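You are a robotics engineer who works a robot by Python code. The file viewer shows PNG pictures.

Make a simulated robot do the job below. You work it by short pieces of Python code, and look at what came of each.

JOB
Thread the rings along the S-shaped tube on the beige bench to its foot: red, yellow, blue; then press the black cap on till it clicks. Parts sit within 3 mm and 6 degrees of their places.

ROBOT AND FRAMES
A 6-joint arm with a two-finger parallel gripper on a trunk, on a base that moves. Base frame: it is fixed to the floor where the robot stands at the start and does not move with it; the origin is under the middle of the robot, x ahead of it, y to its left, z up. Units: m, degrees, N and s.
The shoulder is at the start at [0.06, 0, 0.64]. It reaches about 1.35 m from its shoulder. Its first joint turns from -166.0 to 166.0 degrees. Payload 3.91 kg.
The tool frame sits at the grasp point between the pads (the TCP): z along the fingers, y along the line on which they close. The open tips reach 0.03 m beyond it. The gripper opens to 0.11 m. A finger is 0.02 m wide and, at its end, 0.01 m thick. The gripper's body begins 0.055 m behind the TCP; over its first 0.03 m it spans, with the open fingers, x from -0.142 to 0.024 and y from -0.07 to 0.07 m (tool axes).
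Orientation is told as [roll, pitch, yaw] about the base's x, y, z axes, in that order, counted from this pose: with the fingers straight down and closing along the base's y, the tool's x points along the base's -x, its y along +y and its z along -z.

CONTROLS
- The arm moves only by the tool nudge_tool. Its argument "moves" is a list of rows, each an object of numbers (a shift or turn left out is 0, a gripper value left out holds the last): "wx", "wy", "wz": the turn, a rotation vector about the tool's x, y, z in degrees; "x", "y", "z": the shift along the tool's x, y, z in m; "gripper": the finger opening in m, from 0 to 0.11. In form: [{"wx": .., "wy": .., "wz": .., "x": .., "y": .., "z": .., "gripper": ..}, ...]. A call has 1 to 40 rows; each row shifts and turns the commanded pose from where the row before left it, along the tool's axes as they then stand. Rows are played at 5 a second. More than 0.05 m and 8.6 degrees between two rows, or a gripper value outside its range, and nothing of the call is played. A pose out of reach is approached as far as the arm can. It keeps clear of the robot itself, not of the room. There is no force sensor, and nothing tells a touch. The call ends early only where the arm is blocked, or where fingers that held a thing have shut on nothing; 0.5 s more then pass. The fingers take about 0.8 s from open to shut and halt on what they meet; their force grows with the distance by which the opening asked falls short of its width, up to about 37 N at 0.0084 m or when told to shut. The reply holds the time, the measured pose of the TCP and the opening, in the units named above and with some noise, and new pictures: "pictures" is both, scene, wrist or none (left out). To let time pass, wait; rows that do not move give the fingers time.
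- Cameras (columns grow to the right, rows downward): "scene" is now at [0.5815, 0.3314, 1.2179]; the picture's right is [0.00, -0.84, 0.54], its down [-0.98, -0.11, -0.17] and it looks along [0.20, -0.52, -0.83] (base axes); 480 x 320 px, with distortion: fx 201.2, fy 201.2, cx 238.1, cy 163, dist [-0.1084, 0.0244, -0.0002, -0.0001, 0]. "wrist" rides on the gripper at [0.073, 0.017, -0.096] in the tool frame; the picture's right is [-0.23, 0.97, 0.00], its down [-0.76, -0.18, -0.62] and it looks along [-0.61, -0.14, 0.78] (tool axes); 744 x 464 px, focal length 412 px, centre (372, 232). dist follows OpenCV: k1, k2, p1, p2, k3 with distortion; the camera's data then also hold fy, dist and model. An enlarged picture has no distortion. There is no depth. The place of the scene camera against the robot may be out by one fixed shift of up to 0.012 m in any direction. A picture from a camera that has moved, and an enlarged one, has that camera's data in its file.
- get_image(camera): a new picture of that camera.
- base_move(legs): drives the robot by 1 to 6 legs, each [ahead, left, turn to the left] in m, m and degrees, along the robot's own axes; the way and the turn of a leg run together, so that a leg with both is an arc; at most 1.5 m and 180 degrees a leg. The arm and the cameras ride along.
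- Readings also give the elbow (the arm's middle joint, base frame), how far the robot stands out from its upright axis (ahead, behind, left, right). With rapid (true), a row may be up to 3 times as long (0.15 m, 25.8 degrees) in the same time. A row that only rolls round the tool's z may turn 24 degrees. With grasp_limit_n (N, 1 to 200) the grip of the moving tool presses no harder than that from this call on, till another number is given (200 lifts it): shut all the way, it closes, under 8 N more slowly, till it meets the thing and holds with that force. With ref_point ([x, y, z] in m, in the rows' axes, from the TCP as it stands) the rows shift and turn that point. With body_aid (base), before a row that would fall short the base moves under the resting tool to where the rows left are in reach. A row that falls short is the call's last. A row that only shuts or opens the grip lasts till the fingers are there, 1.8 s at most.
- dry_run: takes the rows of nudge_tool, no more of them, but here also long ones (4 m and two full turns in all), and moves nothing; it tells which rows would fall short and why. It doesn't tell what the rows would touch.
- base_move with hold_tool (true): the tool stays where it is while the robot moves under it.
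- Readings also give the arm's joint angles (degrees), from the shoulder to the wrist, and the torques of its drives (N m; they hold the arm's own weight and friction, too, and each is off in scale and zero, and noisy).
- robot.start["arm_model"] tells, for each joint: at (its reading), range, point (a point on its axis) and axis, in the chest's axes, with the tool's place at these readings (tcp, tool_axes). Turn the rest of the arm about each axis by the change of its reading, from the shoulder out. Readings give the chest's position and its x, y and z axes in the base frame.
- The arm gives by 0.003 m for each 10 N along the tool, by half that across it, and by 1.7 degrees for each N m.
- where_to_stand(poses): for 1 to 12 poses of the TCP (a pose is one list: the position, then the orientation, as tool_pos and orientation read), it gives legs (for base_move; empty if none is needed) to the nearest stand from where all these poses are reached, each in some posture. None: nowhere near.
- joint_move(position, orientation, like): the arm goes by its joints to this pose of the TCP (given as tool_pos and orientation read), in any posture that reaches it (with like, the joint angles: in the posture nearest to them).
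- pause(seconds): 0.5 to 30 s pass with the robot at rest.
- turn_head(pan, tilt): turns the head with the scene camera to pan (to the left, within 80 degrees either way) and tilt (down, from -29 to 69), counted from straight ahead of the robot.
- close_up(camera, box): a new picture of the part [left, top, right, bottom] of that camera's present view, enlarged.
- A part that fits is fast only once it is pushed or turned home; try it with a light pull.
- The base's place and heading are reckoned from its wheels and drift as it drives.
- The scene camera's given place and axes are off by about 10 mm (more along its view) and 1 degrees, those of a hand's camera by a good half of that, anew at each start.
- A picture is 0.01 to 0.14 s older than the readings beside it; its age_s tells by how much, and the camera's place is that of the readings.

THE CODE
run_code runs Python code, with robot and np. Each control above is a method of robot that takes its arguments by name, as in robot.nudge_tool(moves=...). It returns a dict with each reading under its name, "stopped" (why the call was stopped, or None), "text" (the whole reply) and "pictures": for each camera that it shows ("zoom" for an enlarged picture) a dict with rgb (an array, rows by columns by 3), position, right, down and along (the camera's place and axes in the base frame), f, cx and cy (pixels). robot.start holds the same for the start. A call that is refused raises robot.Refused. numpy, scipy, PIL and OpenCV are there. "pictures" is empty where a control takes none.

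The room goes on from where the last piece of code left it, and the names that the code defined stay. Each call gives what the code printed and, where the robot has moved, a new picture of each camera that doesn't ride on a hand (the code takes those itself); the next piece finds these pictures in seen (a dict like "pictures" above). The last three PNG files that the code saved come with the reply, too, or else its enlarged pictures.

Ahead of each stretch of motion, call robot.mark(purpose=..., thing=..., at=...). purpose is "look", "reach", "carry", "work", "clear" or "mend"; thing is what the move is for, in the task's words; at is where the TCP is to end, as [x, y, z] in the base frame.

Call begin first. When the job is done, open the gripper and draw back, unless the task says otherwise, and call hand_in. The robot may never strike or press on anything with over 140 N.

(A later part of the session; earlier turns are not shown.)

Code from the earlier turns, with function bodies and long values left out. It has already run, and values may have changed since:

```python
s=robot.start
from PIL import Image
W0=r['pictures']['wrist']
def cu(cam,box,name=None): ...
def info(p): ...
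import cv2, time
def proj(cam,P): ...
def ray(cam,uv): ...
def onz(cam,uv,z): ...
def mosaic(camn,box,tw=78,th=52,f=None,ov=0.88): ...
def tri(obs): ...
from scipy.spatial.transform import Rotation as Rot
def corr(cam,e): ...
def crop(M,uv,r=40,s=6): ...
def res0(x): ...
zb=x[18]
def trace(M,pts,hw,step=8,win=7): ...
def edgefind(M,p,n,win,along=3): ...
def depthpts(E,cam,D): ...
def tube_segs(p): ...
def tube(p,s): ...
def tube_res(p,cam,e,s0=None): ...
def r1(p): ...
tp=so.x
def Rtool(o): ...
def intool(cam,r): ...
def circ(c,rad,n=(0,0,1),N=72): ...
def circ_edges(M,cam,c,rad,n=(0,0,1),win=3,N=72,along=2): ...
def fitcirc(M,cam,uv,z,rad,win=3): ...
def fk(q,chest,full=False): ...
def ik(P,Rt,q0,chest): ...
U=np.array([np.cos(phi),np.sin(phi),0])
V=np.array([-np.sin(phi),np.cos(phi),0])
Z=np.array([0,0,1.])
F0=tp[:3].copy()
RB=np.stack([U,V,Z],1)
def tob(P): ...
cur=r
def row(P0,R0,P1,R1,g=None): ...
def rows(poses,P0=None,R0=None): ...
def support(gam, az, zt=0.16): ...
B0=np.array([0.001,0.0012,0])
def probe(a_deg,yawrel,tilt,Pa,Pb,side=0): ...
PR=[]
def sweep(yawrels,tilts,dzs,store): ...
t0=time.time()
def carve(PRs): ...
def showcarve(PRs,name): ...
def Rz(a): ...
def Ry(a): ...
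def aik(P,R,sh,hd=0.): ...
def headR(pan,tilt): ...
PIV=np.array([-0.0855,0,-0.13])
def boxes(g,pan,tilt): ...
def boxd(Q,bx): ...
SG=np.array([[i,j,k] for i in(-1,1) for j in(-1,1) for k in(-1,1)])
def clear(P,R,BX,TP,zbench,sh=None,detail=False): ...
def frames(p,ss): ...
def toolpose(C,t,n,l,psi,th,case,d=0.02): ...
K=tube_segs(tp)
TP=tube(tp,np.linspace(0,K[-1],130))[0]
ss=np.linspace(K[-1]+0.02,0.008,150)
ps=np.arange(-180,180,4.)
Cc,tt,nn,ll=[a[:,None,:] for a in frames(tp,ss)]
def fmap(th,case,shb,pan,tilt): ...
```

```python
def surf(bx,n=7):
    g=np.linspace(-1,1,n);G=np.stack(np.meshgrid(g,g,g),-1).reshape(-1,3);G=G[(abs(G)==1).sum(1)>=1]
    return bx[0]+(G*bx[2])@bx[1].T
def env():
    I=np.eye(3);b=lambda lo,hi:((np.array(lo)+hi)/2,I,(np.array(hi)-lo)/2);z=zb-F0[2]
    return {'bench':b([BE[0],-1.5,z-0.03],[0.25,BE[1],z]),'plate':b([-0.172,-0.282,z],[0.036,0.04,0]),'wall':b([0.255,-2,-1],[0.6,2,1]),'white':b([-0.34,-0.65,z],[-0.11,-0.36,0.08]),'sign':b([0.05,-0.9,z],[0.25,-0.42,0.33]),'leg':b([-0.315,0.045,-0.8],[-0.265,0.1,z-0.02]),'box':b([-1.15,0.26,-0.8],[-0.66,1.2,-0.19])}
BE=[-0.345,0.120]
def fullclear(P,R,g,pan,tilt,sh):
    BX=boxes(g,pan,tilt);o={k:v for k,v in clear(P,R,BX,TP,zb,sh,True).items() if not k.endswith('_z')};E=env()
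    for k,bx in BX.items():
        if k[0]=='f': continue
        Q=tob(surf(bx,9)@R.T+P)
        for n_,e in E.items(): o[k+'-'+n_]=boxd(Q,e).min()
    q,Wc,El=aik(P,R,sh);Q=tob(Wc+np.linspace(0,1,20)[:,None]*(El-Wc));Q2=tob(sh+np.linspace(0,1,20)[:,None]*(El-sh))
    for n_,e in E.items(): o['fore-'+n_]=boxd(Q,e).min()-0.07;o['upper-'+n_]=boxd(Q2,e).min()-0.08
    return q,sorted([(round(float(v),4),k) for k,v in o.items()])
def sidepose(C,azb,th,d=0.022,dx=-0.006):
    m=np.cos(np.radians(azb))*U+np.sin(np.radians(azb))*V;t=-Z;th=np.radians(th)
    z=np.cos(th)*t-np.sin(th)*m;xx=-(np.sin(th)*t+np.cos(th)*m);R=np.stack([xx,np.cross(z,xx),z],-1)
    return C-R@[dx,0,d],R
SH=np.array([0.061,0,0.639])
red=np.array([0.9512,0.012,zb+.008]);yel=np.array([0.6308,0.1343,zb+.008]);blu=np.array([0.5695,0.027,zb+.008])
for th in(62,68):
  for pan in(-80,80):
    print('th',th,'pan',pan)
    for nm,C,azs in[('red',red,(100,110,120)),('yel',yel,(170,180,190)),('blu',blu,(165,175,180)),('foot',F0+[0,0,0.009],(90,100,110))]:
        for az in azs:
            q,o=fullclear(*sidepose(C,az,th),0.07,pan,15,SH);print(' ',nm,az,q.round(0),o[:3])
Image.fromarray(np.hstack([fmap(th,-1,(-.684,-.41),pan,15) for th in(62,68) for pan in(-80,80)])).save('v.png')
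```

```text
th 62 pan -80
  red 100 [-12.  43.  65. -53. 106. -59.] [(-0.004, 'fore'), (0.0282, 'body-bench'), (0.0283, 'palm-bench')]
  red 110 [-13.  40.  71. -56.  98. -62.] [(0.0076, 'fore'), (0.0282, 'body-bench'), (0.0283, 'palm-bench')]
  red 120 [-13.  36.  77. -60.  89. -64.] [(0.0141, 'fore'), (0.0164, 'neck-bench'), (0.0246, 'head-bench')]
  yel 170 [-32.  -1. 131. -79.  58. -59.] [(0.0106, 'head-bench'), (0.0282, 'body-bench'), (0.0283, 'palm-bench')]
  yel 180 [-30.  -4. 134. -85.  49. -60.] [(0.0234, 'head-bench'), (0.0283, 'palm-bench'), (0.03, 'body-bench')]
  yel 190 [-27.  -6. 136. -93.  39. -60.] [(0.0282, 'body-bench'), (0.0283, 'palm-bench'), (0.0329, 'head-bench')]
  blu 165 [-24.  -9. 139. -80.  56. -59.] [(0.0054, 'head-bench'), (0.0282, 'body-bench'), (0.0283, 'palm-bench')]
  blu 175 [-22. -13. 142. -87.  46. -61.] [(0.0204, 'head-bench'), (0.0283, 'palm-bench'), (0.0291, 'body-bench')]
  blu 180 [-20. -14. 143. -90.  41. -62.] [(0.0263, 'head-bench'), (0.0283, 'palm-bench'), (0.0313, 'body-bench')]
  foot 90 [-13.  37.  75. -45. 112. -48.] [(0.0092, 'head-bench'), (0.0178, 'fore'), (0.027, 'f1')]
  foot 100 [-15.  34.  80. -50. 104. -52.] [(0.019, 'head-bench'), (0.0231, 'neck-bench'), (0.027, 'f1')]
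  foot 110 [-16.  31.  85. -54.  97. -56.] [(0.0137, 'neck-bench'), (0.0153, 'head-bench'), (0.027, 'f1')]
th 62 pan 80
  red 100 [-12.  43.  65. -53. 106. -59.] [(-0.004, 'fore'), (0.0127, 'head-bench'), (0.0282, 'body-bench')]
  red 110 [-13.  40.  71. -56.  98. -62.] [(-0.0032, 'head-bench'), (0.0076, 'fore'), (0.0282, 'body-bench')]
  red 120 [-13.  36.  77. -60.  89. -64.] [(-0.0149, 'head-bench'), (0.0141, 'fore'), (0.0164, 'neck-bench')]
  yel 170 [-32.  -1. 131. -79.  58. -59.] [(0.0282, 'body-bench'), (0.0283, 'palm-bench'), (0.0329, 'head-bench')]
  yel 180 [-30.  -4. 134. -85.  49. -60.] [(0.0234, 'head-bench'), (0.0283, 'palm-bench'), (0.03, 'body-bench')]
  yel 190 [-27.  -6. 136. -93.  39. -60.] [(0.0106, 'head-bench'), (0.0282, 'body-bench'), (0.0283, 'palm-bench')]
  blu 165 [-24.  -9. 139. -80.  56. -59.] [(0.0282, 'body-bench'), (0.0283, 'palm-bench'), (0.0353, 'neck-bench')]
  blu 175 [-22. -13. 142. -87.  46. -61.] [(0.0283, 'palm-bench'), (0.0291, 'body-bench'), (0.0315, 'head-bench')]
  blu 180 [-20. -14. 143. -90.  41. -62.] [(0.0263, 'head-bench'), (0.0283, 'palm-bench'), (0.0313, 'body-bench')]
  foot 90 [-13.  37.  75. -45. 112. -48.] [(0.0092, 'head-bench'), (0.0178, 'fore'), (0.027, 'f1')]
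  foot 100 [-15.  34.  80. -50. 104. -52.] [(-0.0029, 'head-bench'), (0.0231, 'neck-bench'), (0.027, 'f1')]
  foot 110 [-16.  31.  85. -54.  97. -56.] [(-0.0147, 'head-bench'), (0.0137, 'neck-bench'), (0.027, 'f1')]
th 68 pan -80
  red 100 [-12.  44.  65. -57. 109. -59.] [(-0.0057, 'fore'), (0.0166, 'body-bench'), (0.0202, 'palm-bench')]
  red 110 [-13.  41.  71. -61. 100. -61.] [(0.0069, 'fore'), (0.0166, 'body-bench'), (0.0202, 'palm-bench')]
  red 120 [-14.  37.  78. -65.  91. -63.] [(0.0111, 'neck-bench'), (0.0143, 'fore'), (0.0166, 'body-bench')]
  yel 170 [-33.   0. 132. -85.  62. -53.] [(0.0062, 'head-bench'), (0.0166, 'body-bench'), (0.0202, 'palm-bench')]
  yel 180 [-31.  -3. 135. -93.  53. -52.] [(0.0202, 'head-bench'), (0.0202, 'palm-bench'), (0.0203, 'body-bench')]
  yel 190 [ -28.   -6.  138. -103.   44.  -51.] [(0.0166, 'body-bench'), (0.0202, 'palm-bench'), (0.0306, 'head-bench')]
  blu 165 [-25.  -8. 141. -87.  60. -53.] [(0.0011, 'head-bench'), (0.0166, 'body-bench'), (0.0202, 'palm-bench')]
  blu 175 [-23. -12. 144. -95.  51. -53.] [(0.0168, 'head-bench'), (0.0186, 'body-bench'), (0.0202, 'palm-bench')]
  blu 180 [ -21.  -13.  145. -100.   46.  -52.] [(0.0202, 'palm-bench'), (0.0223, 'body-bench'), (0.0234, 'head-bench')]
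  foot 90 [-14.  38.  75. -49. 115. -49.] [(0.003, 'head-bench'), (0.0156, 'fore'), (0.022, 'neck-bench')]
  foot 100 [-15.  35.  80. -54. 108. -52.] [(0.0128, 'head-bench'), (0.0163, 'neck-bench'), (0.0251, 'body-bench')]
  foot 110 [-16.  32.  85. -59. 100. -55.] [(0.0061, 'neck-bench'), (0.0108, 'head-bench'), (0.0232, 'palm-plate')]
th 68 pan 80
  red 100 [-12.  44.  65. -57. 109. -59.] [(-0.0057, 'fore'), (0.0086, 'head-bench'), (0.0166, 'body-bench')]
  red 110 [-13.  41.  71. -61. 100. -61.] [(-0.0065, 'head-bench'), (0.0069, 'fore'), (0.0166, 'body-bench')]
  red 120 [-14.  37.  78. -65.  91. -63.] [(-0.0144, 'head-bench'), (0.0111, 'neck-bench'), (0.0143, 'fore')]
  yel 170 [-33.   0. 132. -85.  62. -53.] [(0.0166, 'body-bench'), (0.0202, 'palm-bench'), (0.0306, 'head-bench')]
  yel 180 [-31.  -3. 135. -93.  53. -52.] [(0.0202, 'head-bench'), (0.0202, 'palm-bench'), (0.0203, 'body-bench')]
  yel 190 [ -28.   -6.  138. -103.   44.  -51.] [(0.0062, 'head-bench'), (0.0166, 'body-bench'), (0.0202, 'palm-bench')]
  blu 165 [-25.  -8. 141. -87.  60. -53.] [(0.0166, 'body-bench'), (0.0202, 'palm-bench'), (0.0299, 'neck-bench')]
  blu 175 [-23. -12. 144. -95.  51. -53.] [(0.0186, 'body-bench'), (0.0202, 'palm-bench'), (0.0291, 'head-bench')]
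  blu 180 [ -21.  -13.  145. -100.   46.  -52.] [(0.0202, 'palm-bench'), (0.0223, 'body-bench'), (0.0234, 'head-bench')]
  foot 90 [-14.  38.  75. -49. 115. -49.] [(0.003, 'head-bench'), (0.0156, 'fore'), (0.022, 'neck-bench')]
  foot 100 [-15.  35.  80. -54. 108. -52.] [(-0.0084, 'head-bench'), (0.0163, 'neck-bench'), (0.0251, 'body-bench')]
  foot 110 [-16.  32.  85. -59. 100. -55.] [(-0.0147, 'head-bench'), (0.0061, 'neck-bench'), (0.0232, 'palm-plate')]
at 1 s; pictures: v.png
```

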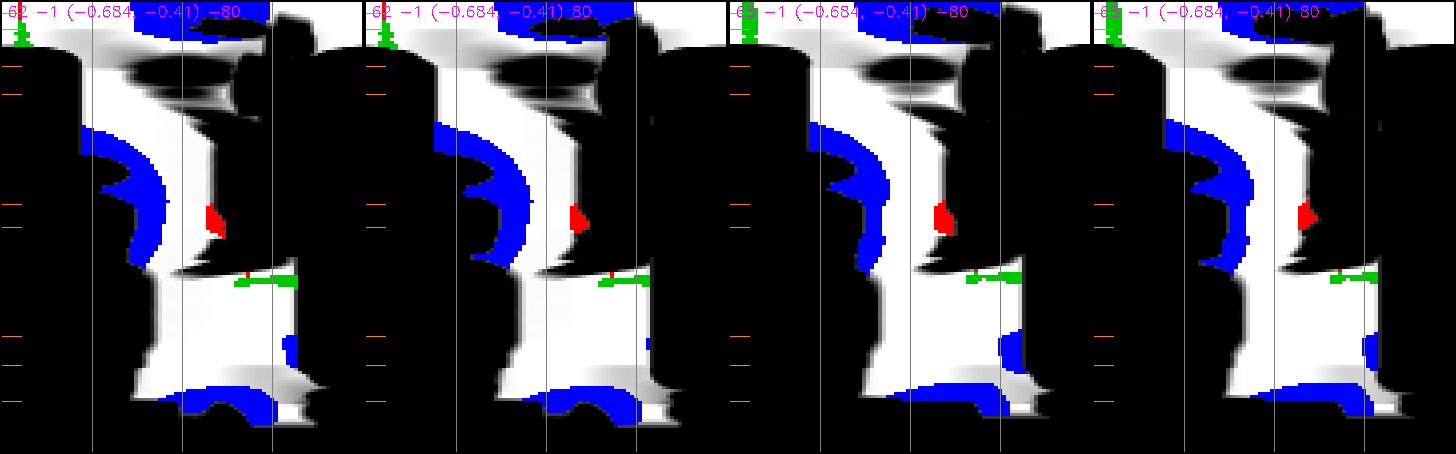

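```python
for tl,z in[(-60,0.1),(-45,0.12),(-60,0.0)]:
    P,t,Rr=probe(120,90,tl,(0.75,z),(0.3,z))
    if P is not None:
        q,Wc,El=aik(P,Rr,SH);print(t,np.linalg.norm((Wc-B0)[:2])-0.304,Wc,El,q)
    else: print(t)
robot.mark(purpose='clear',thing='the head, out of the way of the tube and bench',at=list(cur['tool_pos']))
cur=robot.turn_head(pan=-80,tilt=15);print(cur['text'])
S2=cur['pictures']['scene'];print(intool(S2,cur))
Image.fromarray(S2['rgb']).resize((1440,960),Image.LANCZOS).save('s1.png')
```

```text
would fall short: row 3, 4 (row 3: the arm can't take that pose from this posture; short by 0.322 m and 38.0 degrees; no clear posture reaches the las
would fall short: row 3, 4 (row 3: the arm can't take that pose from this posture; short by 0.267 m and 24.0 degrees; no clear posture reaches the las
would fall short: row 3, 4 (row 3: the arm can't take that pose from this posture; short by 0.404 m and 40.0 degrees; no clear posture reaches the las
time_s: 3.3
tool_pos: [0.448, 0.3893, 1.181]
orientation: [0.0, 0.1, 0.0]
grip_width: 0.1098
joint angles: [-45.2, -2.5, 0.0, 81.2, 0.1, 101.3, 45.2]
joint torques: [-0.49, -21.34, 0.4, -14.59, -0.18, -0.08, -0.08]
elbow: [0.0741, 0.0109, 1.2336]
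robot x, y, heading: [0.001, 0.0012, -0.0]
stands out: [0.567, 0.305, 0.46, 0.305]
chest position: [0.061, 0.0005, 0.6387]
chest axes: [[1.0, 0.0, -0.0022], [0.0, 1.0, -0.0013], [0.0022, 0.0013, 1.0]]
head pan, tilt: [-79.9, 15.1]
(array([-0.079 , -0.1169, -0.1084]), array([-0.0013, -0.1761, -0.9844]), array([ 0.9656,  0.2557, -0.047 ]), array([ 0.26  , -0.9506,  0.1697]))
at 3 s; pictures: scene, s1.png
```

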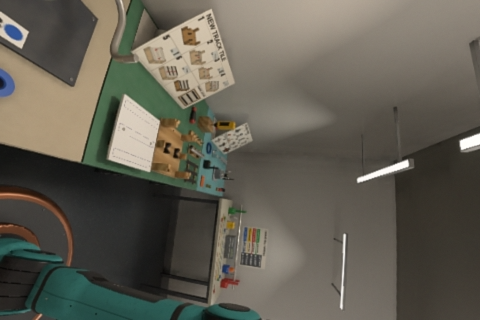

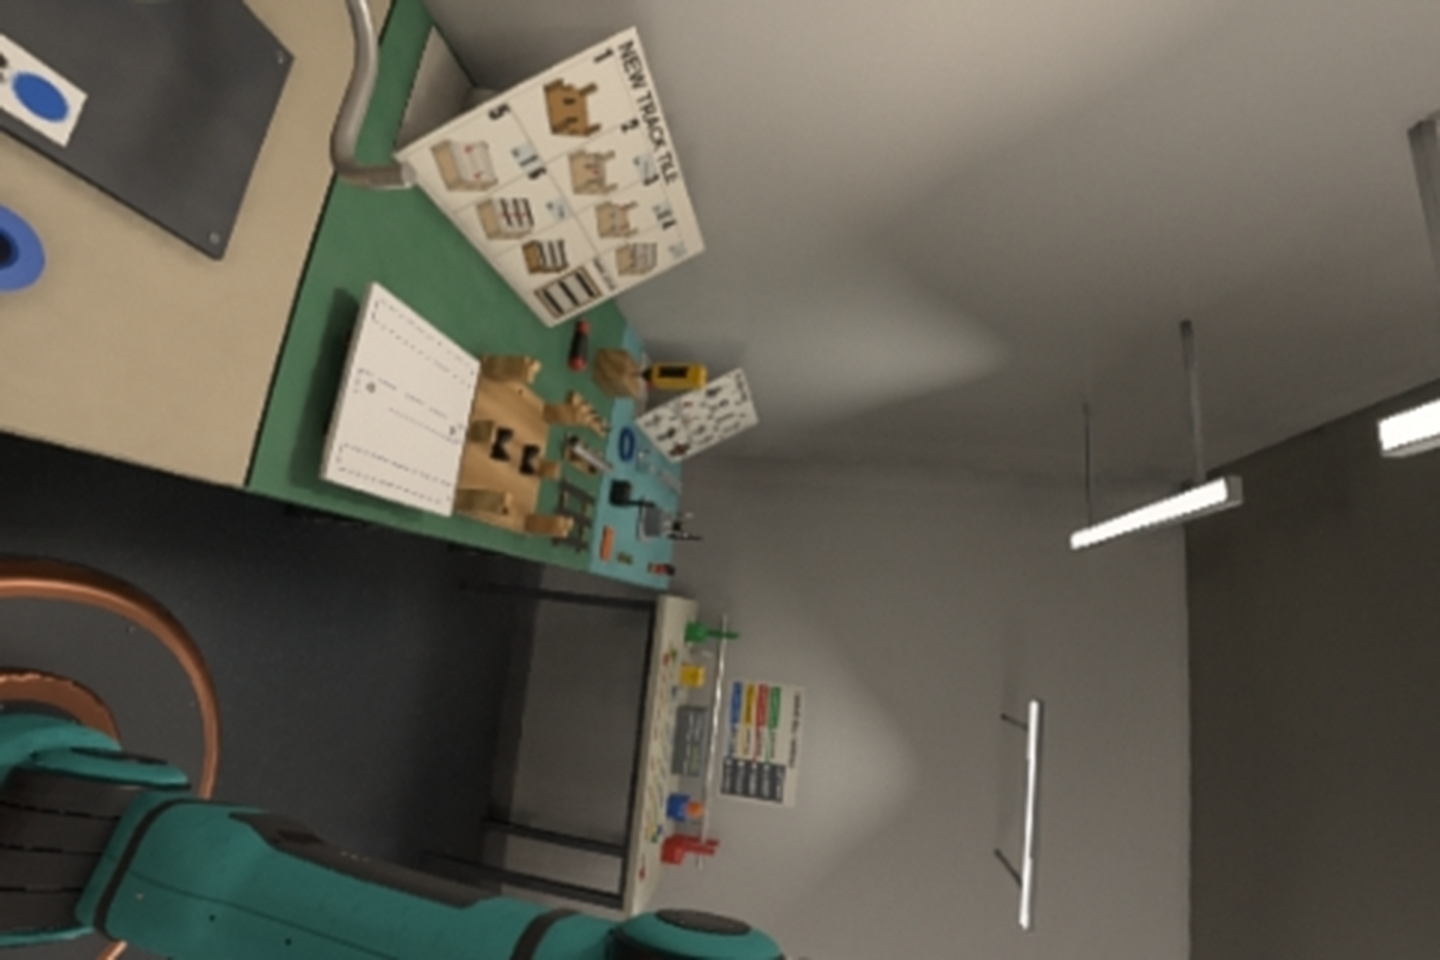

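```python
M2=mosaic('scene',[0,0,250,180],tw=96,th=64,f=900.);Image.fromarray(M2['rgb']).save('m2.png')
for yr,tl,sd,z in[(60,-30,50,0.15),(60,-40,60,0.15),(-60,-30,-50,0.15),(-60,-45,-60,0.15),(30,-45,60,0.15),(-30,-45,-60,0.15),(90,-20,0,0.2),(0,-60,80,0.25),(0,-60,-80,0.25),(90,0,0,-0.12),(90,20,0,-0.12),(90,20,0,-0.16),(90,20,0,-0.2),(90,20,0,-0.24)]:
    P,t,Rr=probe(120,yr,tl,(0.65,z),(0.2,z),sd)
    if P is not None:
        q,Wc,El=aik(P,Rr,SH);print(yr,tl,sd,t,round(np.linalg.norm((Wc-B0)[:2])-0.304,3),Wc[2].round(3),q.round(0))
    else: print(yr,tl,sd,t[:90])
PR2=[]
sweep([175,155,135,110,90,-160,-135,-110,-90],[0,20,40,65],[0.015,-0.05,-0.07,-0.085,-0.1,-0.12,-0.17],PR2)
showcarve(PR2,'v.png')
print([(p[3],round(float(np.linalg.norm((p[0]-B0)[:2]))-0.304,3),p[2][-5:]) for p in PR2 if p[4]==65 and p[5]>0])
```

```text
60 -30 50 would fall short: row 3, 4 (row 3: joint 6 at its end (1 is at the shoulder); short by 0.1
60 -40 60 would fall short: row 3, 4 (row 3: joint 6 at its end (1 is at the shoulder); short by 0.1
-60 -30 -50 would fall short: row 3, 4 (row 3: joint 6 at its end (1 is at the shoulder); short by 0.0
-60 -45 -60 would fall short: row 3, 4 (row 3: joint 6 at its end (1 is at the shoulder); short by 0.1
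30 -45 60 joint 6 at its end (1 is at the shoulder) 0.266 0.222 [-108.   73.  111.  101.   70. -174.]
-30 -45 -60 joint 6 at its end (1 is at the shoulder) 0.237 0.222 [-143.   73.  111.  -91.   69.  173.]
90 -20 0 would fall short: row 3, 4 (row 3: the arm can't take that pose from this posture; short b
0 -60 80 the arm would meet the robot's body 0.094 0.268 [ -98.   71.  132.   80.   80. -173.]
0 -60 -80 the arm would meet the robot's body 0.093 0.268 [-154.   70.  128.  -67.   78.  167.]
90 0 0 the arm would meet the robot's body 0.045 0.085 [-128.   90.  117.  180.   27.   98.]
90 20 0 joint 6 at its end (1 is at the shoulder) 0.102 0.073 [-127.   89.  112.  119.    3.  157.]
90 20 0 joint 6 at its end (1 is at the shoulder) 0.099 0.033 [-127.   93.  108.  117.    3.  159.]
90 20 0 joint 6 at its end (1 is at the shoulder) 0.091 -0.007 [-127.   97.  104.  119.    3.  157.]
90 20 0 joint 6 at its end (1 is at the shoulder) 0.08 -0.047 [-127.  101.  100.  121.    3.  156.]
[(175, 0.022, ' body'), (155, 0.016, ' body'), (135, 0.01, ' body'), (110, 0.006, ' body'), (90, 0.003, ' body'), (-160, 0.018, ' body'), (-135, 0.009, ' body'), (-110, 0.005, ' body'), (-90, 0.003, ' body')]
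at 3 s; pictures: scene, m2.png, v.png
```

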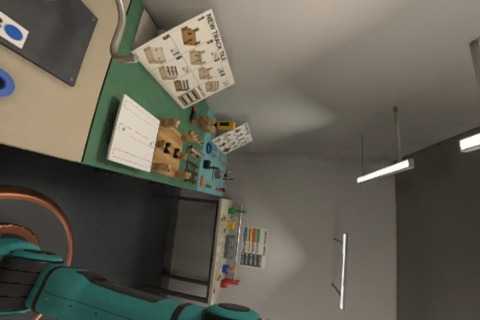

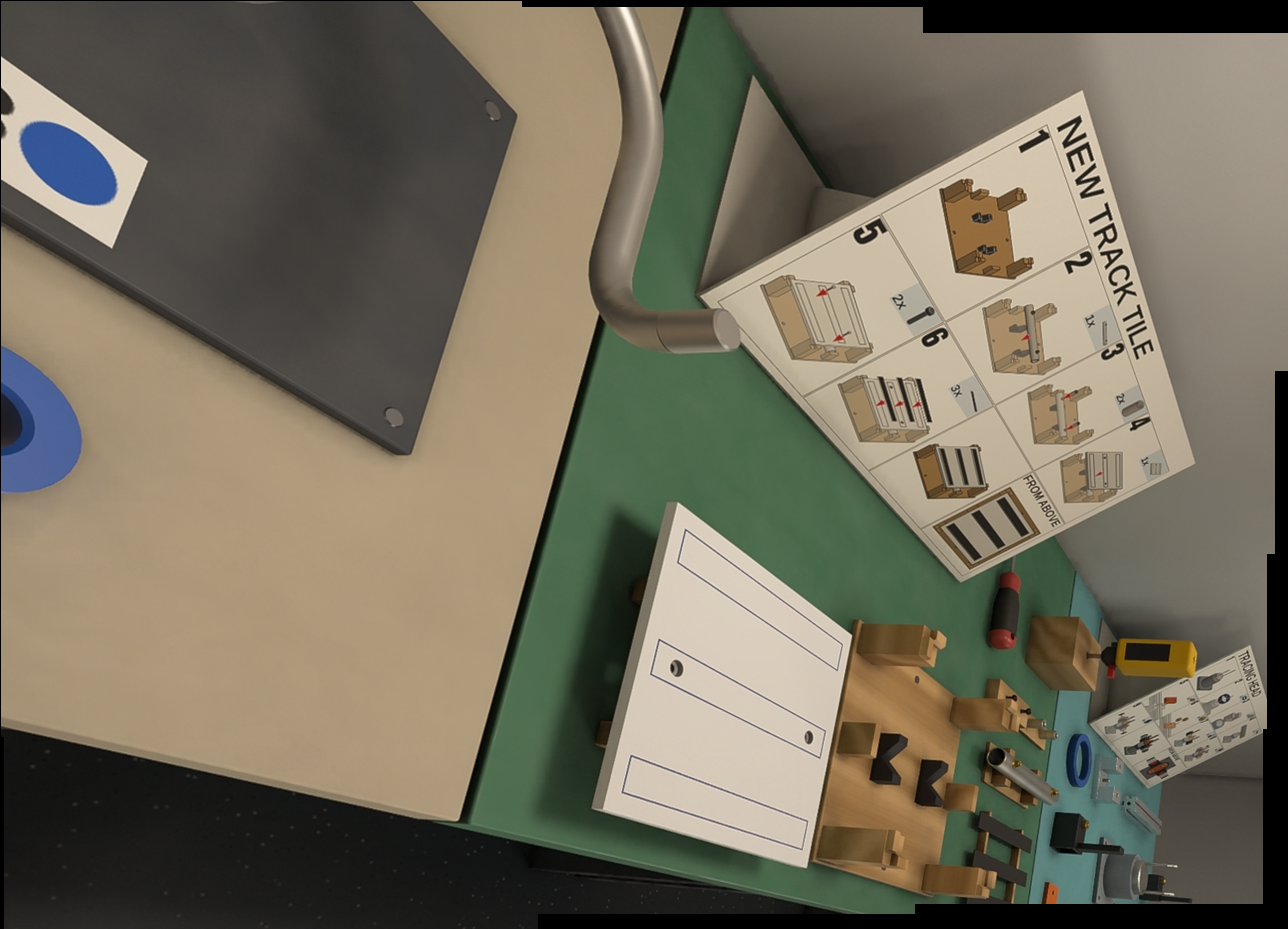

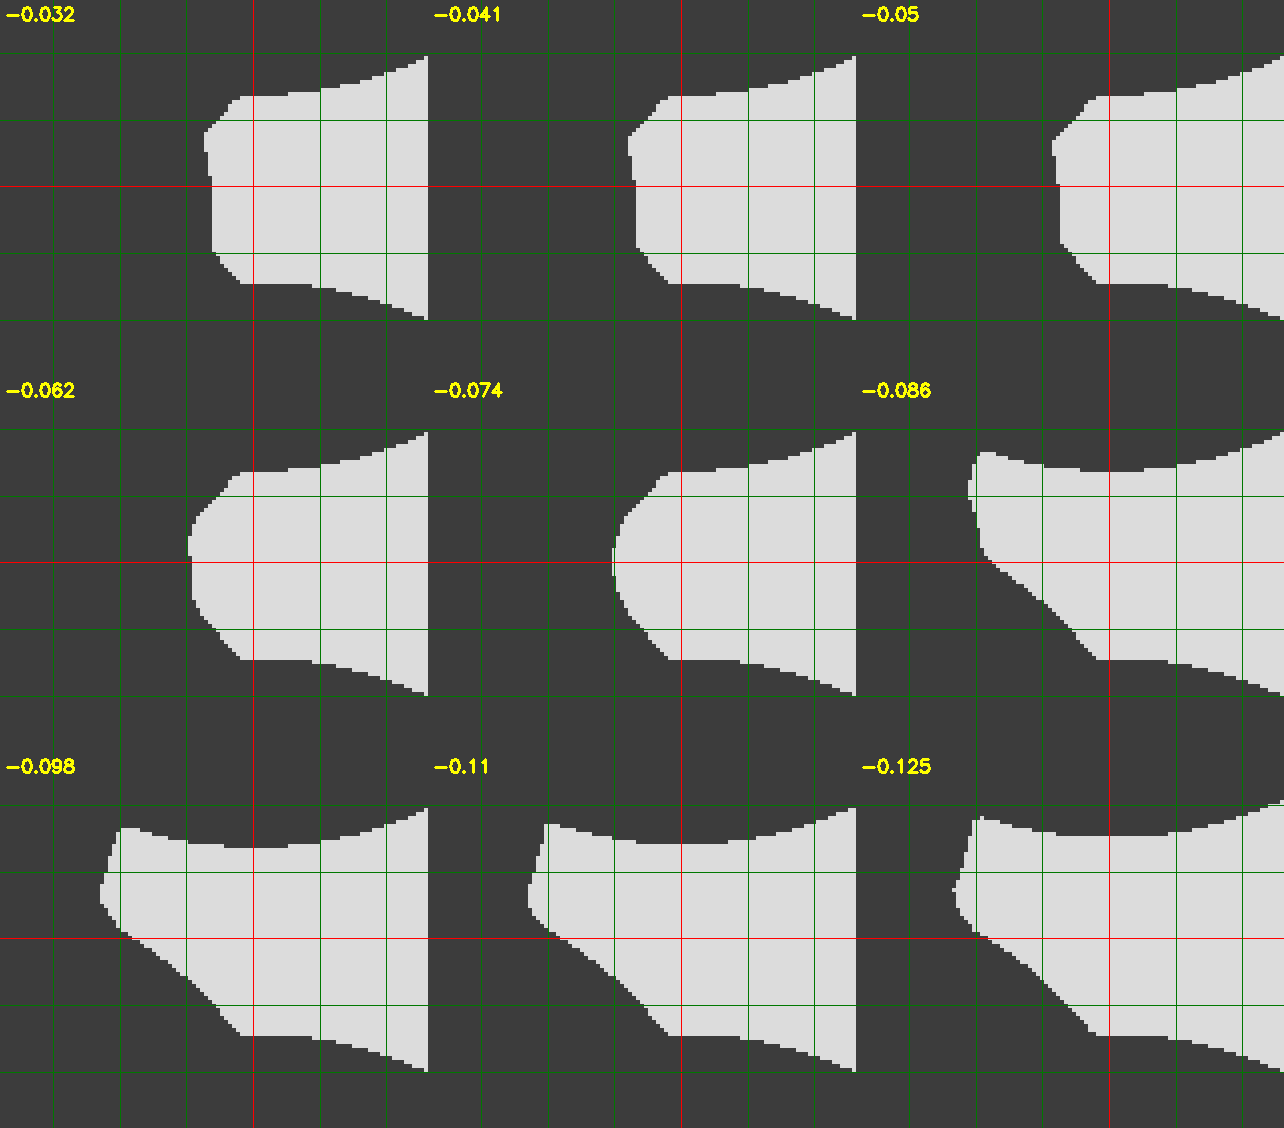

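```python
for yr in(177,160,140,-170,-160,-150):
    for dz in(0.0245,0.03,0.04):
        P,t,Rr=probe(-150 if yr<0 else 150,yr,65,(0.52,0.446+dz),(0.1,0.446+dz)) if yr>0 else probe(150,yr,65,(0.52,0.446+dz),(0.1,0.446+dz))
        print(yr,dz,None if P is None else round(float(np.linalg.norm((P-B0)[:2]))-0.304,3),t[:60])
from scipy.spatial.transform import Slerp
from scipy.interpolate import CubicSpline
TH=65
Pg,Rg=sidepose(red,114,TH);print(Pg,Rot.from_matrix(Rg@np.diag([-1.,1,-1])).as_euler('xyz',degrees=True),fullclear(Pg,Rg,0.075,-80,15,SH))
WC0=intool(W0,s);WCp=WC0[0];WCR=np.stack(WC0[1:],1)
def wcam(P,R):
    Rc=R@WCR;return {'position':P+R@WCp,'right':Rc[:,0],'down':Rc[:,1],'along':Rc[:,2],'f':411.9,'cx':372.,'cy':232.}
def sim(P,R):
    c=wcam(P,R);im=(W0['rgb']*0.5).astype(np.uint8)
    def pl(Q,col,t=2):
        Q=np.array(Q);m=(Q-c['position'])@c['along']>0.02
        for p_ in proj(c,Q[m]): cv2.circle(im,tuple(np.clip(p_,-999,9999).astype(int)),t,col,-1)
    pl(TP,(255,255,255),4);pl(circ(red,.026),(255,0,0));pl(circ(yel,.026),(255,255,0));pl(circ(blu,.026),(0,100,255))
    pl([F0+RB@[a,b,0] for a in(-.16,.024) for b in(.028,-.268)],(0,255,0),4)
    return im
P0=np.array(cur['tool_pos']);R0=Rtool(cur['orientation']);sl=Slerp([0,1],Rot.from_matrix([R0,Rg]))
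ims=[]
for Pb,f in[((-0.25,0.12,0.33),0.45),((-0.1,0.06,0.28),0.8),((0.02,0.06,0.2),0.95),((0.085,0.065,0.05),1)]:
    P=F0+RB@Pb;R=sl(f).as_matrix();q,o=fullclear(P,R,0.11,-80,15,SH);print(P,q.round(0),o[:3]);ims.append(sim(P,R))
print(tob(P0),tob(Pg))
Image.fromarray(np.vstack([np.hstack(ims[:2]),np.hstack(ims[2:])])).save('v.png')
```

```text
177 0.0245 None would fall short: row 3, 4 (row 3: joint 6 at its end (1 is 
177 0.03 None would fall short: row 3, 4 (row 3: joint 6 at its end (1 is 
177 0.04 None would fall short: row 3, 4 (row 3: joint 6 at its end (1 is 
160 0.0245 0.014 the arm would meet the robot's body
160 0.03 0.013 the arm would meet the robot's body
160 0.04 -0.099 the arm would meet the robot's body
140 0.0245 0.012 the arm would meet the robot's body
140 0.03 0.012 the arm would meet the robot's body
140 0.04 0.009 the arm would meet the robot's body
-170 0.0245 0.013 the arm would meet the robot's body
-170 0.03 -0.124 the arm would meet the robot's body
-170 0.04 -0.132 joint 3, 6 at its end (1 is at the shoulder)
-160 0.0245 0.013 the arm would meet the robot's body
-160 0.03 0.011 the arm would meet the robot's body
-160 0.04 -0.132 joint 3 at its end (1 is at the shoulder)
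-150 0.0245 0.013 the arm would meet the robot's body
-150 0.03 0.012 the arm would meet the robot's body
-150 0.04 0.008 the arm would meet the robot's body
[0.9525 0.0294 0.822 ] [ 0.     65.     85.7407] (array([-13.3379,  38.8136,  73.5532, -60.1835,  95.3111, -62.2876]), [(0.0106, 'fore'), (0.0217, 'neck-bench'), (0.0224, 'body-bench'), (0.0242, 'palm-bench'), (0.0296, 'palm-plate'), (0.0305, 'head-bench'), (0.0356, 'f1'), (0.0387, 'palm'), (0.0567, 'body'), (0.0569, 'body-plate'), (0.0667, 'fore-bench'), (0.0669, 'cam'), (0.0905, 'brk'), (0.0934, 'neck-plate'), (0.0939, 'fore-plate'), (0.0985, 'brk-bench'), (0.1052, 'upper-bench'), (0.1108, 'head-plate'), (0.1133, 'brk-plate'), (0.115, 'cam-bench'), (0.1152, 'upper-white'), (0.119, 'palm-wall'), (0.1234, 'cam-plate'), (0.1239, 'neck'), (0.1256, 'f2'), (0.1273, 'body-wall'), (0.1384, 'wrist'), (0.1407, 'head-wall'), (0.1485, 'head'), (0.1567, 'fore-leg'), (0.1724, 'fore-wall'), (0.1817, 'cam-wall'), (0.188, 'brk-wall'), (0.1896, 'neck-wall'), (0.2209, 'fore-white'), (0.2423, 'body-leg'), (0.2425, 'upper-plate'), (0.2591, 'upper-leg'), (0.2601, 'palm-leg'), (0.2731, 'neck-leg'), (0.3045, 'brk-leg'), (0.3095, 'head-leg'), (0.3175, 'cam-leg'), (0.4228, 'palm-white'), (0.4244, 'fore-sign'), (0.4325, 'upper-sign'), (0.4387, 'body-white'), (0.4493, 'cam-white'), (0.4679, 'palm-sign'), (0.4745, 'brk-white'), (0.4847, 'cam-sign'), (0.4873, 'body-sign'), (0.5073, 'neck-white'), (0.5127, 'brk-sign'), (0.5199, 'upper-box'), (0.5322, 'head-white'), (0.5512, 'neck-sign'), (0.5541, 'upper-wall'), (0.5706, 'head-sign'), (0.5711, 'fore-box'), (0.6668, 'body-box'), (0.6751, 'neck-box'), (0.7058, 'palm-box'), (0.7106, 'head-box'), (0.7407, 'brk-box'), (0.761, 'cam-box')])
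[0.6933 0.2615 1.1369] [-27.  19.  62. -20. 124. -15.] [(0.2004, 'upper-white'), (0.2074, 'f2'), (0.21, 'upper-bench')]
[0.7971 0.1377 1.0869] [-21.  24.  66. -48. 118. -57.] [(0.118, 'f1'), (0.132, 'f2'), (0.173, 'upper-white')]
[0.9028 0.0808 1.0069] [-17.  32.  64. -58. 108. -70.] [(0.0379, 'f1'), (0.1077, 'palm'), (0.1156, 'f2')]
[0.9624 0.0545 0.8569] [-15.  39.  69. -60.  99. -65.] [(0.0261, 'f1'), (0.0349, 'fore'), (0.0573, 'body-bench')]
[[-0.5266  0.1164  0.3741]] [[0.0882 0.0382 0.0151]]
at 3 s; pictures: scene, v.png
```

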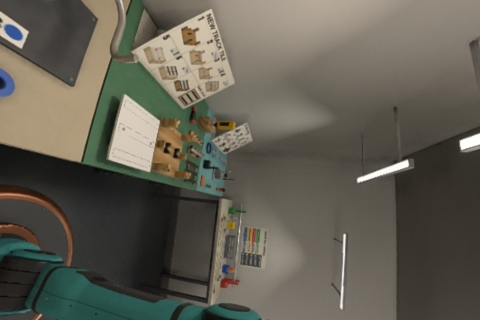

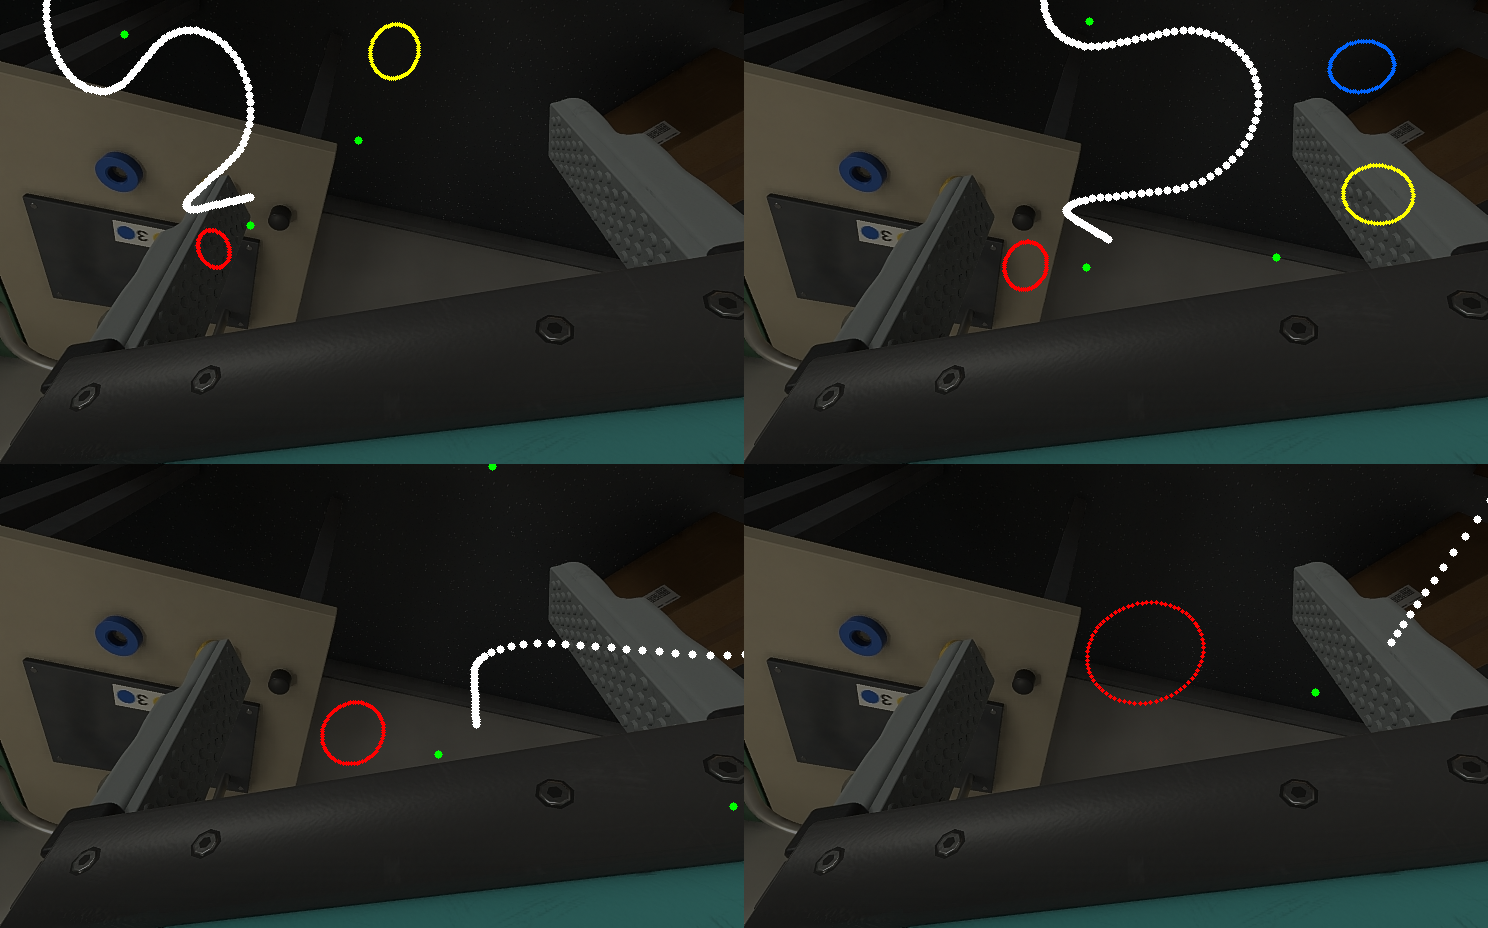

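```python
def afk(q,sh=SH):
    q=np.asarray(q,float);az=-np.radians(q[...,0]);a1=np.radians(q[...,1]+4.32);a2=np.radians(q[...,1]+q[...,2]-4.96);La,Lf=0.5946,0.549
    rr=La*np.sin(a1)+Lf*np.sin(a2);h=La*np.cos(a1)+Lf*np.cos(a2)
    R=Rz(az)@Ry(np.radians(q[...,1]+q[...,2]))@Rz(np.radians(q[...,3]))@Ry(np.radians(q[...,4]))@Rz(np.radians(q[...,5]))
    return sh+np.stack([rr*np.cos(az),rr*np.sin(az),h],-1)+0.205*R[...,:,2],R
def rpy(R): return Rot.from_matrix(R@np.diag([-1.,1,-1])).as_euler('xyz',degrees=True)
def jpath(via,N=300):
    Q=np.array([aik(np.array(P,float),R,SH)[0] for P,R in via]);w=np.array([2,2,1.5,.7,.7,.5])
    u=np.r_[0,np.cumsum(np.linalg.norm(np.diff(Q,axis=0)*w,axis=1))];u/=u[-1]
    return afk(CubicSpline(u,Q,bc_type='natural')(np.linspace(0,1,N)))
def steps(P,R):
    return np.linalg.norm(np.diff(P,axis=0),axis=1),np.degrees(Rot.from_matrix(np.swapaxes(R[:-1],1,2)@R[1:]).magnitude())
def timed(P,R,v=0.04,w=7.,ramp=2.0,vj=9.):
    dp,da=steps(P,R);dq=np.abs(np.diff(aik(P,R,SH)[0],axis=0)).max(1)
    c=np.r_[0,np.cumsum(np.maximum(np.maximum(dp/v,da/w),dq/vj)+1e-9)];Ltot=c[-1]
    n=max(2,int(np.ceil(Ltot+min(ramp,np.sqrt(Ltot*ramp)))));k=np.arange(n)+0.5;sp=np.minimum(1,np.minimum(k,n-k)/ramp)
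    cs_=np.clip(np.cumsum(sp)/sp.sum()*Ltot,0,Ltot)
    return np.stack([np.interp(cs_,c,P[:,i]) for i in range(3)],1),Slerp(c,Rot.from_matrix(R))(cs_).as_matrix()
def check(P,R,g,every=1,show=False):
    worst={};Q=aik(P,R,SH)[0]
    for i in range(0,len(P),every):
        q,o=fullclear(P[i],R[i],g if np.isscalar(g) else g[i],-80,15,SH)
        if show: print(i,tob(P[i])[0].round(3),q.round(0),o[:2])
        for v,k in o[:6]:
            if v<worst.get(k,(9,))[0]: worst[k]=(v,i)
    print('q',Q.min(0).round(0),Q.max(0).round(0),'clear',sorted([(v,k) for k,v in worst.items()])[:6])
CMD=[np.array([0.4479,0.3893,1.1811]),Rtool([0,0.04,0])]
Ppre=Pg+0.045*Z-0.02*Rg[:,2]
PA,RA=jpath([CMD,(F0+RB@[-0.06,0.075,0.25],Rtool([0,48,72])),(Ppre,Rg)])
Pt,Rt=timed(PA,RA);check(Pt,Rt,0.1,2,True)
Image.fromarray(np.vstack([np.hstack([sim(PA[i],RA[i]) for i in ii]) for ii in[(60,100),(150,200)]])).save('v.png')
print(robot.dry_run(moves=rows(list(zip(Pt,Rt)),*CMD))['text'])
```

```text
0 [-0.52   0.117  0.376] [-45.  -2.  80.  -0. 102.  43.] [(0.2561, 'upper-bench'), (0.2599, 'upper-white')]
2 [-0.475  0.118  0.384] [-42.   1.  76.  -4. 107.  28.] [(0.2529, 'upper-bench'), (0.2547, 'upper-white')]
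4 [-0.421  0.115  0.392] [-38.   5.  71.  -8. 112.  10.] [(0.246, 'upper-white'), (0.2467, 'upper-bench')]
6 [-0.364  0.11   0.396] [-34.   9.  67. -13. 117.  -8.] [(0.2341, 'upper-white'), (0.2388, 'upper-bench')]
8 [-0.3    0.102  0.39 ] [-30.  13.  63. -18. 121. -26.] [(0.2189, 'upper-white'), (0.2269, 'upper-bench')]
10 [-0.227  0.094  0.368] [-26.  18.  59. -25. 123. -43.] [(0.1995, 'upper-white'), (0.2103, 'upper-bench')]
12 [-0.158  0.086  0.33 ] [-22.  23.  58. -32. 123. -55.] [(0.1804, 'upper-white'), (0.1808, 'f2')]
14 [-0.095  0.079  0.282] [-20.  27.  59. -38. 120. -62.] [(0.1325, 'f1'), (0.1346, 'f2')]
16 [-0.038  0.072  0.227] [-18.  30.  61. -45. 115. -65.] [(0.0731, 'f1'), (0.0971, 'f2')]
18 [0.013 0.066 0.166] [-16.  33.  64. -51. 109. -66.] [(0.022, 'f1'), (0.0911, 'f2')]
20 [0.06  0.059 0.102] [-15.  36.  68. -57. 102. -66.] [(0.0041, 'f1'), (0.0635, 'palm')]
22 [0.081 0.055 0.069] [-14.  38.  69. -60.  99. -66.] [(0.0231, 'f1'), (0.0401, 'fore')]
q [-45.  -2.  58. -60.  99. -67.] [-14.  38.  80.  -0. 123.  43.] clear [((0.0041, 20), 'f1'), ((0.0401, 22), 'fore'), ((0.0549, 22), 'palm'), ((0.0579, 22), 'neck-bench'), ((0.0629, 22), 'head-bench'), ((0.0754, 22), 'body')]
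would fall short: row 7, 8, 9, 10, 11, 12 (row 7: joint 5 at its end (1 is at the shoulder); short by 0.016 m and 4.0 degrees; another posture of the arm reaches the last pose; with body_aid the robot looks for a place from which the rows are in reach)
at 3 s; pictures: scene, v.png
```

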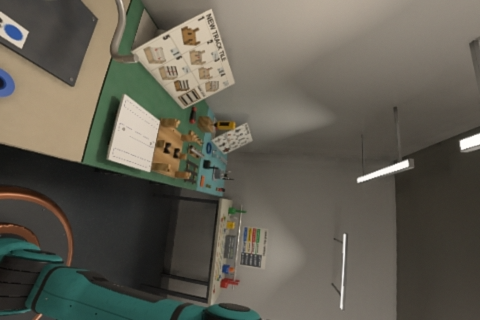

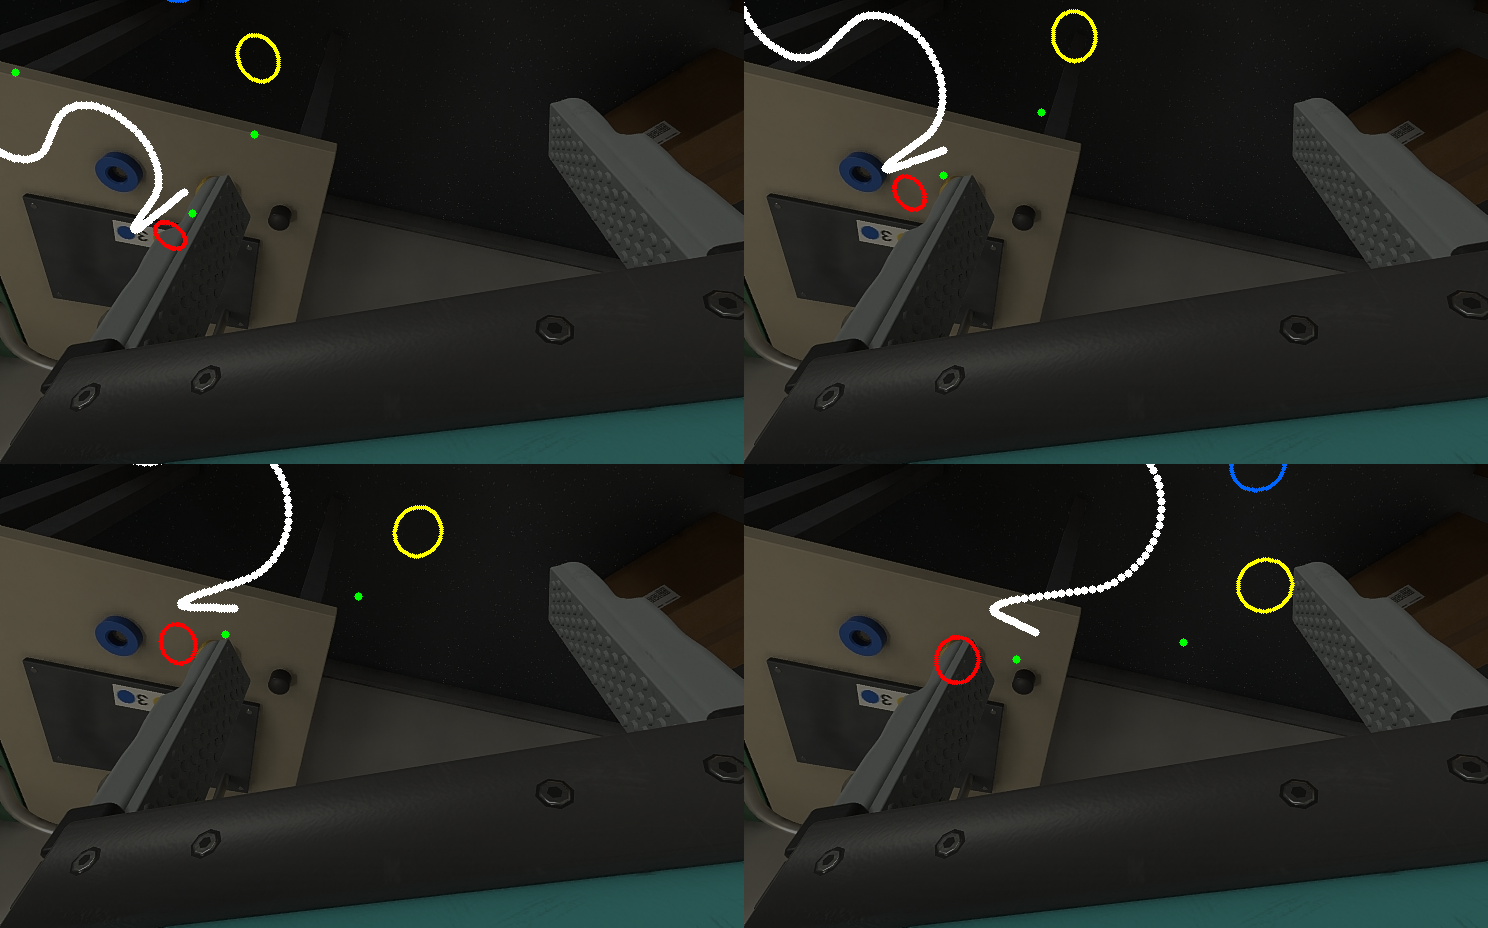

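```python
from scipy.interpolate import PchipInterpolator
def Rfromw(P,w):
    P=np.atleast_2d(P);w=np.atleast_2d(w);R=np.tile(Rtool([0,0,0]),(len(P),1,1))
    for it in range(40):
        q=aik(P,R,SH)[0];q[:,3:]=w;R=afk(q)[1]
    return R
def wpath(A,mids,Bp,N=300):
    pts=np.array([A[0]]+[m[0] for m in mids]+[Bp[0]]);u=np.r_[0,np.cumsum(np.linalg.norm(np.diff(pts,axis=0),axis=1))];u/=u[-1];uu=np.linspace(0,1,N)
    P=CubicSpline(u,pts,bc_type='natural')(uu)
    wu=[0]+[u[i+1] for i,m in enumerate(mids) if m[1] is not None]+[1]
    wv=[aik(A[0],A[1],SH)[0][3:]]+[(aik(m[0],m[1],SH)[0][3:] if np.ndim(m[1])==2 else m[1]) for m in mids if m[1] is not None]+[aik(Bp[0],Bp[1],SH)[0][3:]]
    return P,Rfromw(P,PchipInterpolator(wu,np.array(wv,float))(uu))
fb=lambda *a:F0+RB@np.array(a,float)
Ppre=Pg+0.06*Z-0.02*Rg[:,2]
PA,RA=wpath(CMD,[(fb(-0.25,0.07,0.33),None),(fb(0.01,0.065,0.225),None)],(Ppre,Rg))
Pt,Rt=timed(PA,RA);check(Pt,Rt,0.1,2,True)
Image.fromarray(np.vstack([np.hstack([sim(PA[i],RA[i]) for i in ii]) for ii in[(80,130),(170,215)]])).save('v.png')
print(robot.dry_run(moves=rows(list(zip(Pt,Rt)),*CMD))['text'])
```

```text
0 [-0.517  0.114  0.373] [-44.  -2.  81.  -1. 101.  44.] [(0.2564, 'upper-bench'), (0.2604, 'upper-white')]
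2 [-0.451  0.1    0.363] [-40.  -1.  81.  -7. 101.  33.] [(0.2548, 'upper-bench'), (0.2579, 'upper-white')]
4 [-0.374  0.085  0.351] [-34.   1.  80. -13. 101.  20.] [(0.2509, 'upper-bench'), (0.2521, 'upper-white')]
6 [-0.297  0.074  0.338] [-30.   5.  79. -20. 101.   8.] [(0.2232, 'f2'), (0.2411, 'upper-white')]
8 [-0.22   0.068  0.324] [-25.   9.  75. -26. 100.  -4.] [(0.1905, 'f2'), (0.2028, 'f1')]
10 [-0.143  0.066  0.307] [-22.  15.  71. -32. 100. -15.] [(0.1494, 'f1'), (0.1705, 'f2')]
12 [-0.069  0.066  0.281] [-19.  21.  67. -39. 100. -27.] [(0.1048, 'f1'), (0.1503, 'f2')]
14 [-0.006  0.066  0.241] [-17.  26.  64. -45. 100. -39.] [(0.0667, 'f1'), (0.136, 'f2')]
16 [0.034 0.063 0.192] [-16.  31.  65. -51. 100. -49.] [(0.0307, 'f1'), (0.1045, 'palm')]
18 [0.06  0.059 0.139] [-15.  34.  66. -56. 100. -59.] [(0.0124, 'f1'), (0.0718, 'palm')]
20 [0.078 0.055 0.091] [-14.  37.  68. -60.  99. -66.] [(0.0208, 'f1'), (0.0512, 'fore')]
q [-44.  -2.  64. -60.  99. -67.] [-14.  38.  81.  -1. 101.  44.] clear [((0.0124, 18), 'f1'), ((0.0512, 20), 'fore'), ((0.0572, 20), 'palm'), ((0.0722, 20), 'neck-bench'), ((0.0756, 20), 'head-bench'), ((0.0807, 20), 'body')]
every row is in reach
at 3 s; pictures: scene, v.png
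```

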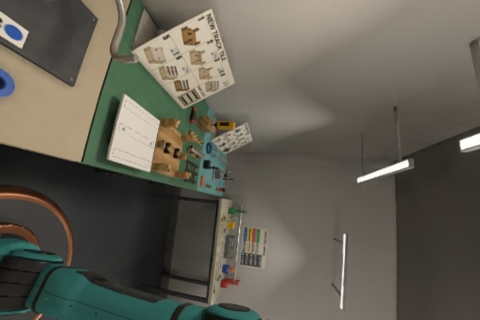

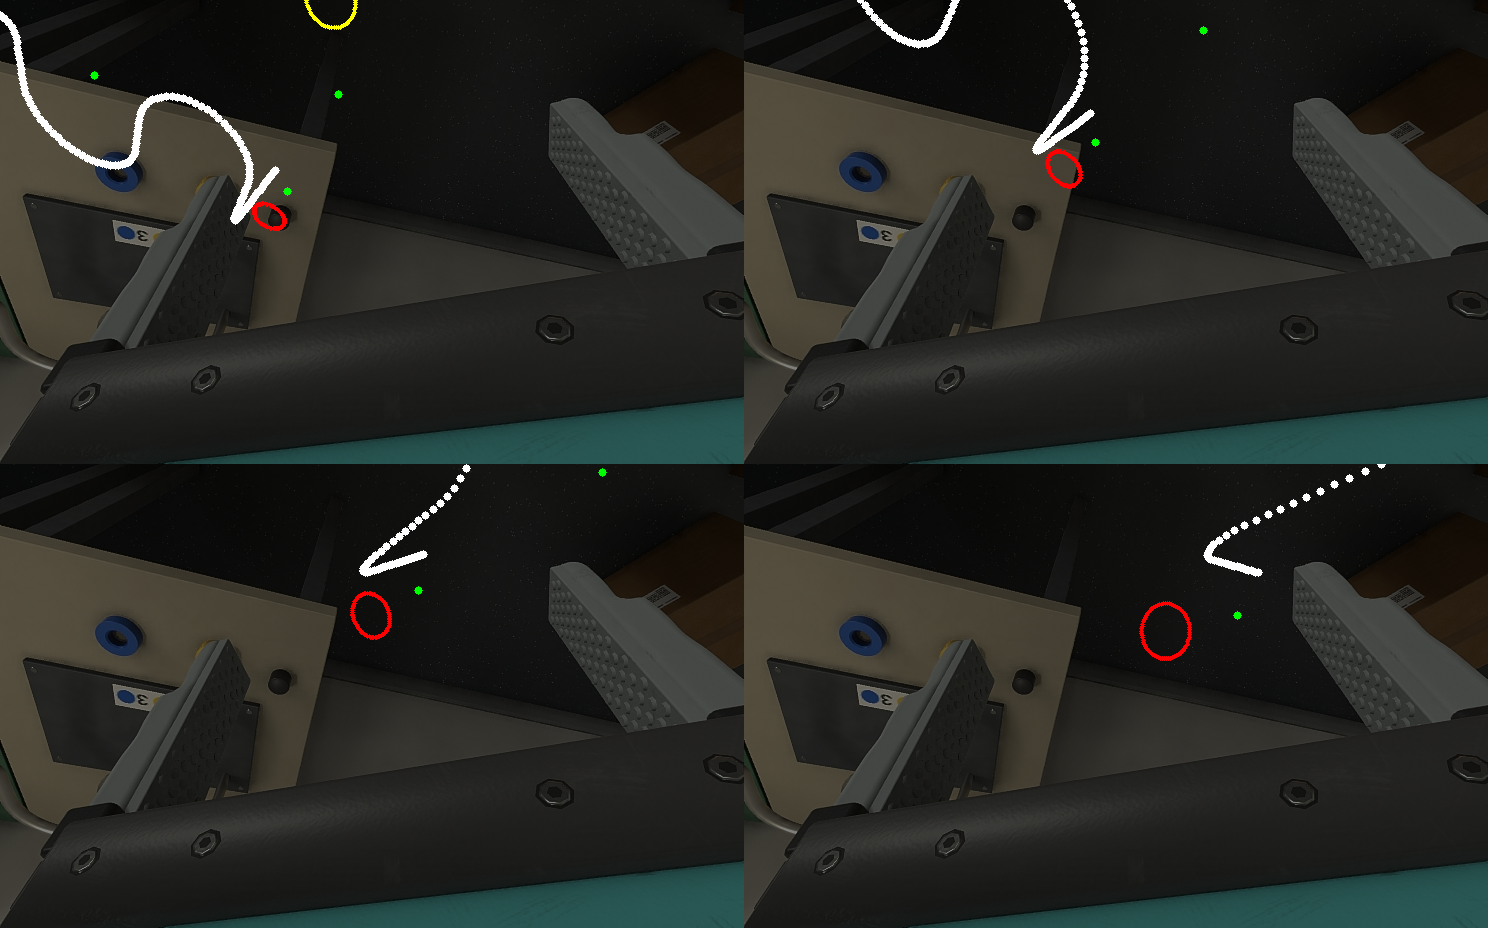

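```python
LOG=[]
def play(Pt,Rt,g=None,**kw):
    global cur,CMD
    gs=[None]*len(Pt) if g is None else ([g]*len(Pt) if np.isscalar(g) else list(g))
    mv=rows([(p,R,gg) for p,R,gg in zip(Pt,Rt,gs)],*CMD)
    cur=robot.nudge_tool(moves=mv,**kw);CMD=[np.array(Pt[-1]),np.array(Rt[-1])]
    eP=(np.array(cur['tool_pos'])-CMD[0])*1000;eR=np.degrees(Rot.from_matrix(Rtool(cur['orientation'])@CMD[1].T).as_rotvec())
    LOG.append((CMD,cur))
    print(len(mv),'rows; t',cur['time_s'],'stopped',cur['stopped'],'err mm',eP.round(1),'deg',eR.round(2),'grip',cur['grip_width'],'q',cur['joint angles'],'tq',cur['joint torques'],'base',cur['robot x, y, heading'])
    extra={k:v for k,v in cur.items() if k not in s}
    if extra: print(extra)
robot.mark(purpose='reach',thing='red ring',at=Pg.tolist())
play(*timed(PA[:76],RA[:76]));print(cur['text'])
MW1=mosaic('wrist',[0,0,500,300],tw=186,th=116,f=1648.);MW1['r']=cur
Image.fromarray(MW1['rgb']).save('mw1.png');print(intool(MW1,cur))
```

```text
7 rows; t 6.0 stopped None err mm [-1.3 -0.3  0.9] deg [ 0.16  0.18 -0.23] grip 0.1098 q [-33.0, 1.6, 0.0, 80.1, -14.9, 101.1, 17.0] tq [-0.23, -26.23, 0.71, -15.26, -0.54, -0.27, 0.17] base [0.001, 0.0012, -0.0]
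{"joints allow a turn about the tool's z of": [150.0, -180.0]}
time_s: 6.0
tool_pos: [0.5832, 0.2766, 1.1553]
orientation: [-14.9, -1.8, 13.6]
grip_width: 0.1098
joint angles: [-33.0, 1.6, 0.0, 80.1, -14.9, 101.1, 17.0]
joint torques: [-0.23, -26.23, 0.71, -15.26, -0.54, -0.27, 0.17]
elbow: [0.1128, 0.0342, 1.2306]
joints allow a turn about the tool's z of: [150.0, -180.0]
robot x, y, heading: [0.001, 0.0012, -0.0]
stands out: [0.695, 0.305, 0.391, 0.305]
chest position: [0.0613, 0.0004, 0.6387]
chest axes: [[1.0, 0.0, -0.0027], [0.0, 1.0, -0.0011], [0.0027, 0.0011, 1.0]]
head pan, tilt: [-79.9, 15.1]
(array([ 0.0709,  0.0178, -0.0966]), array([-0.2255,  0.9742, -0.0024]), array([-0.7615, -0.1778, -0.6233]), array([-0.6077, -0.1389,  0.7819]))
at 6 s; pictures: scene, mw1.png
```

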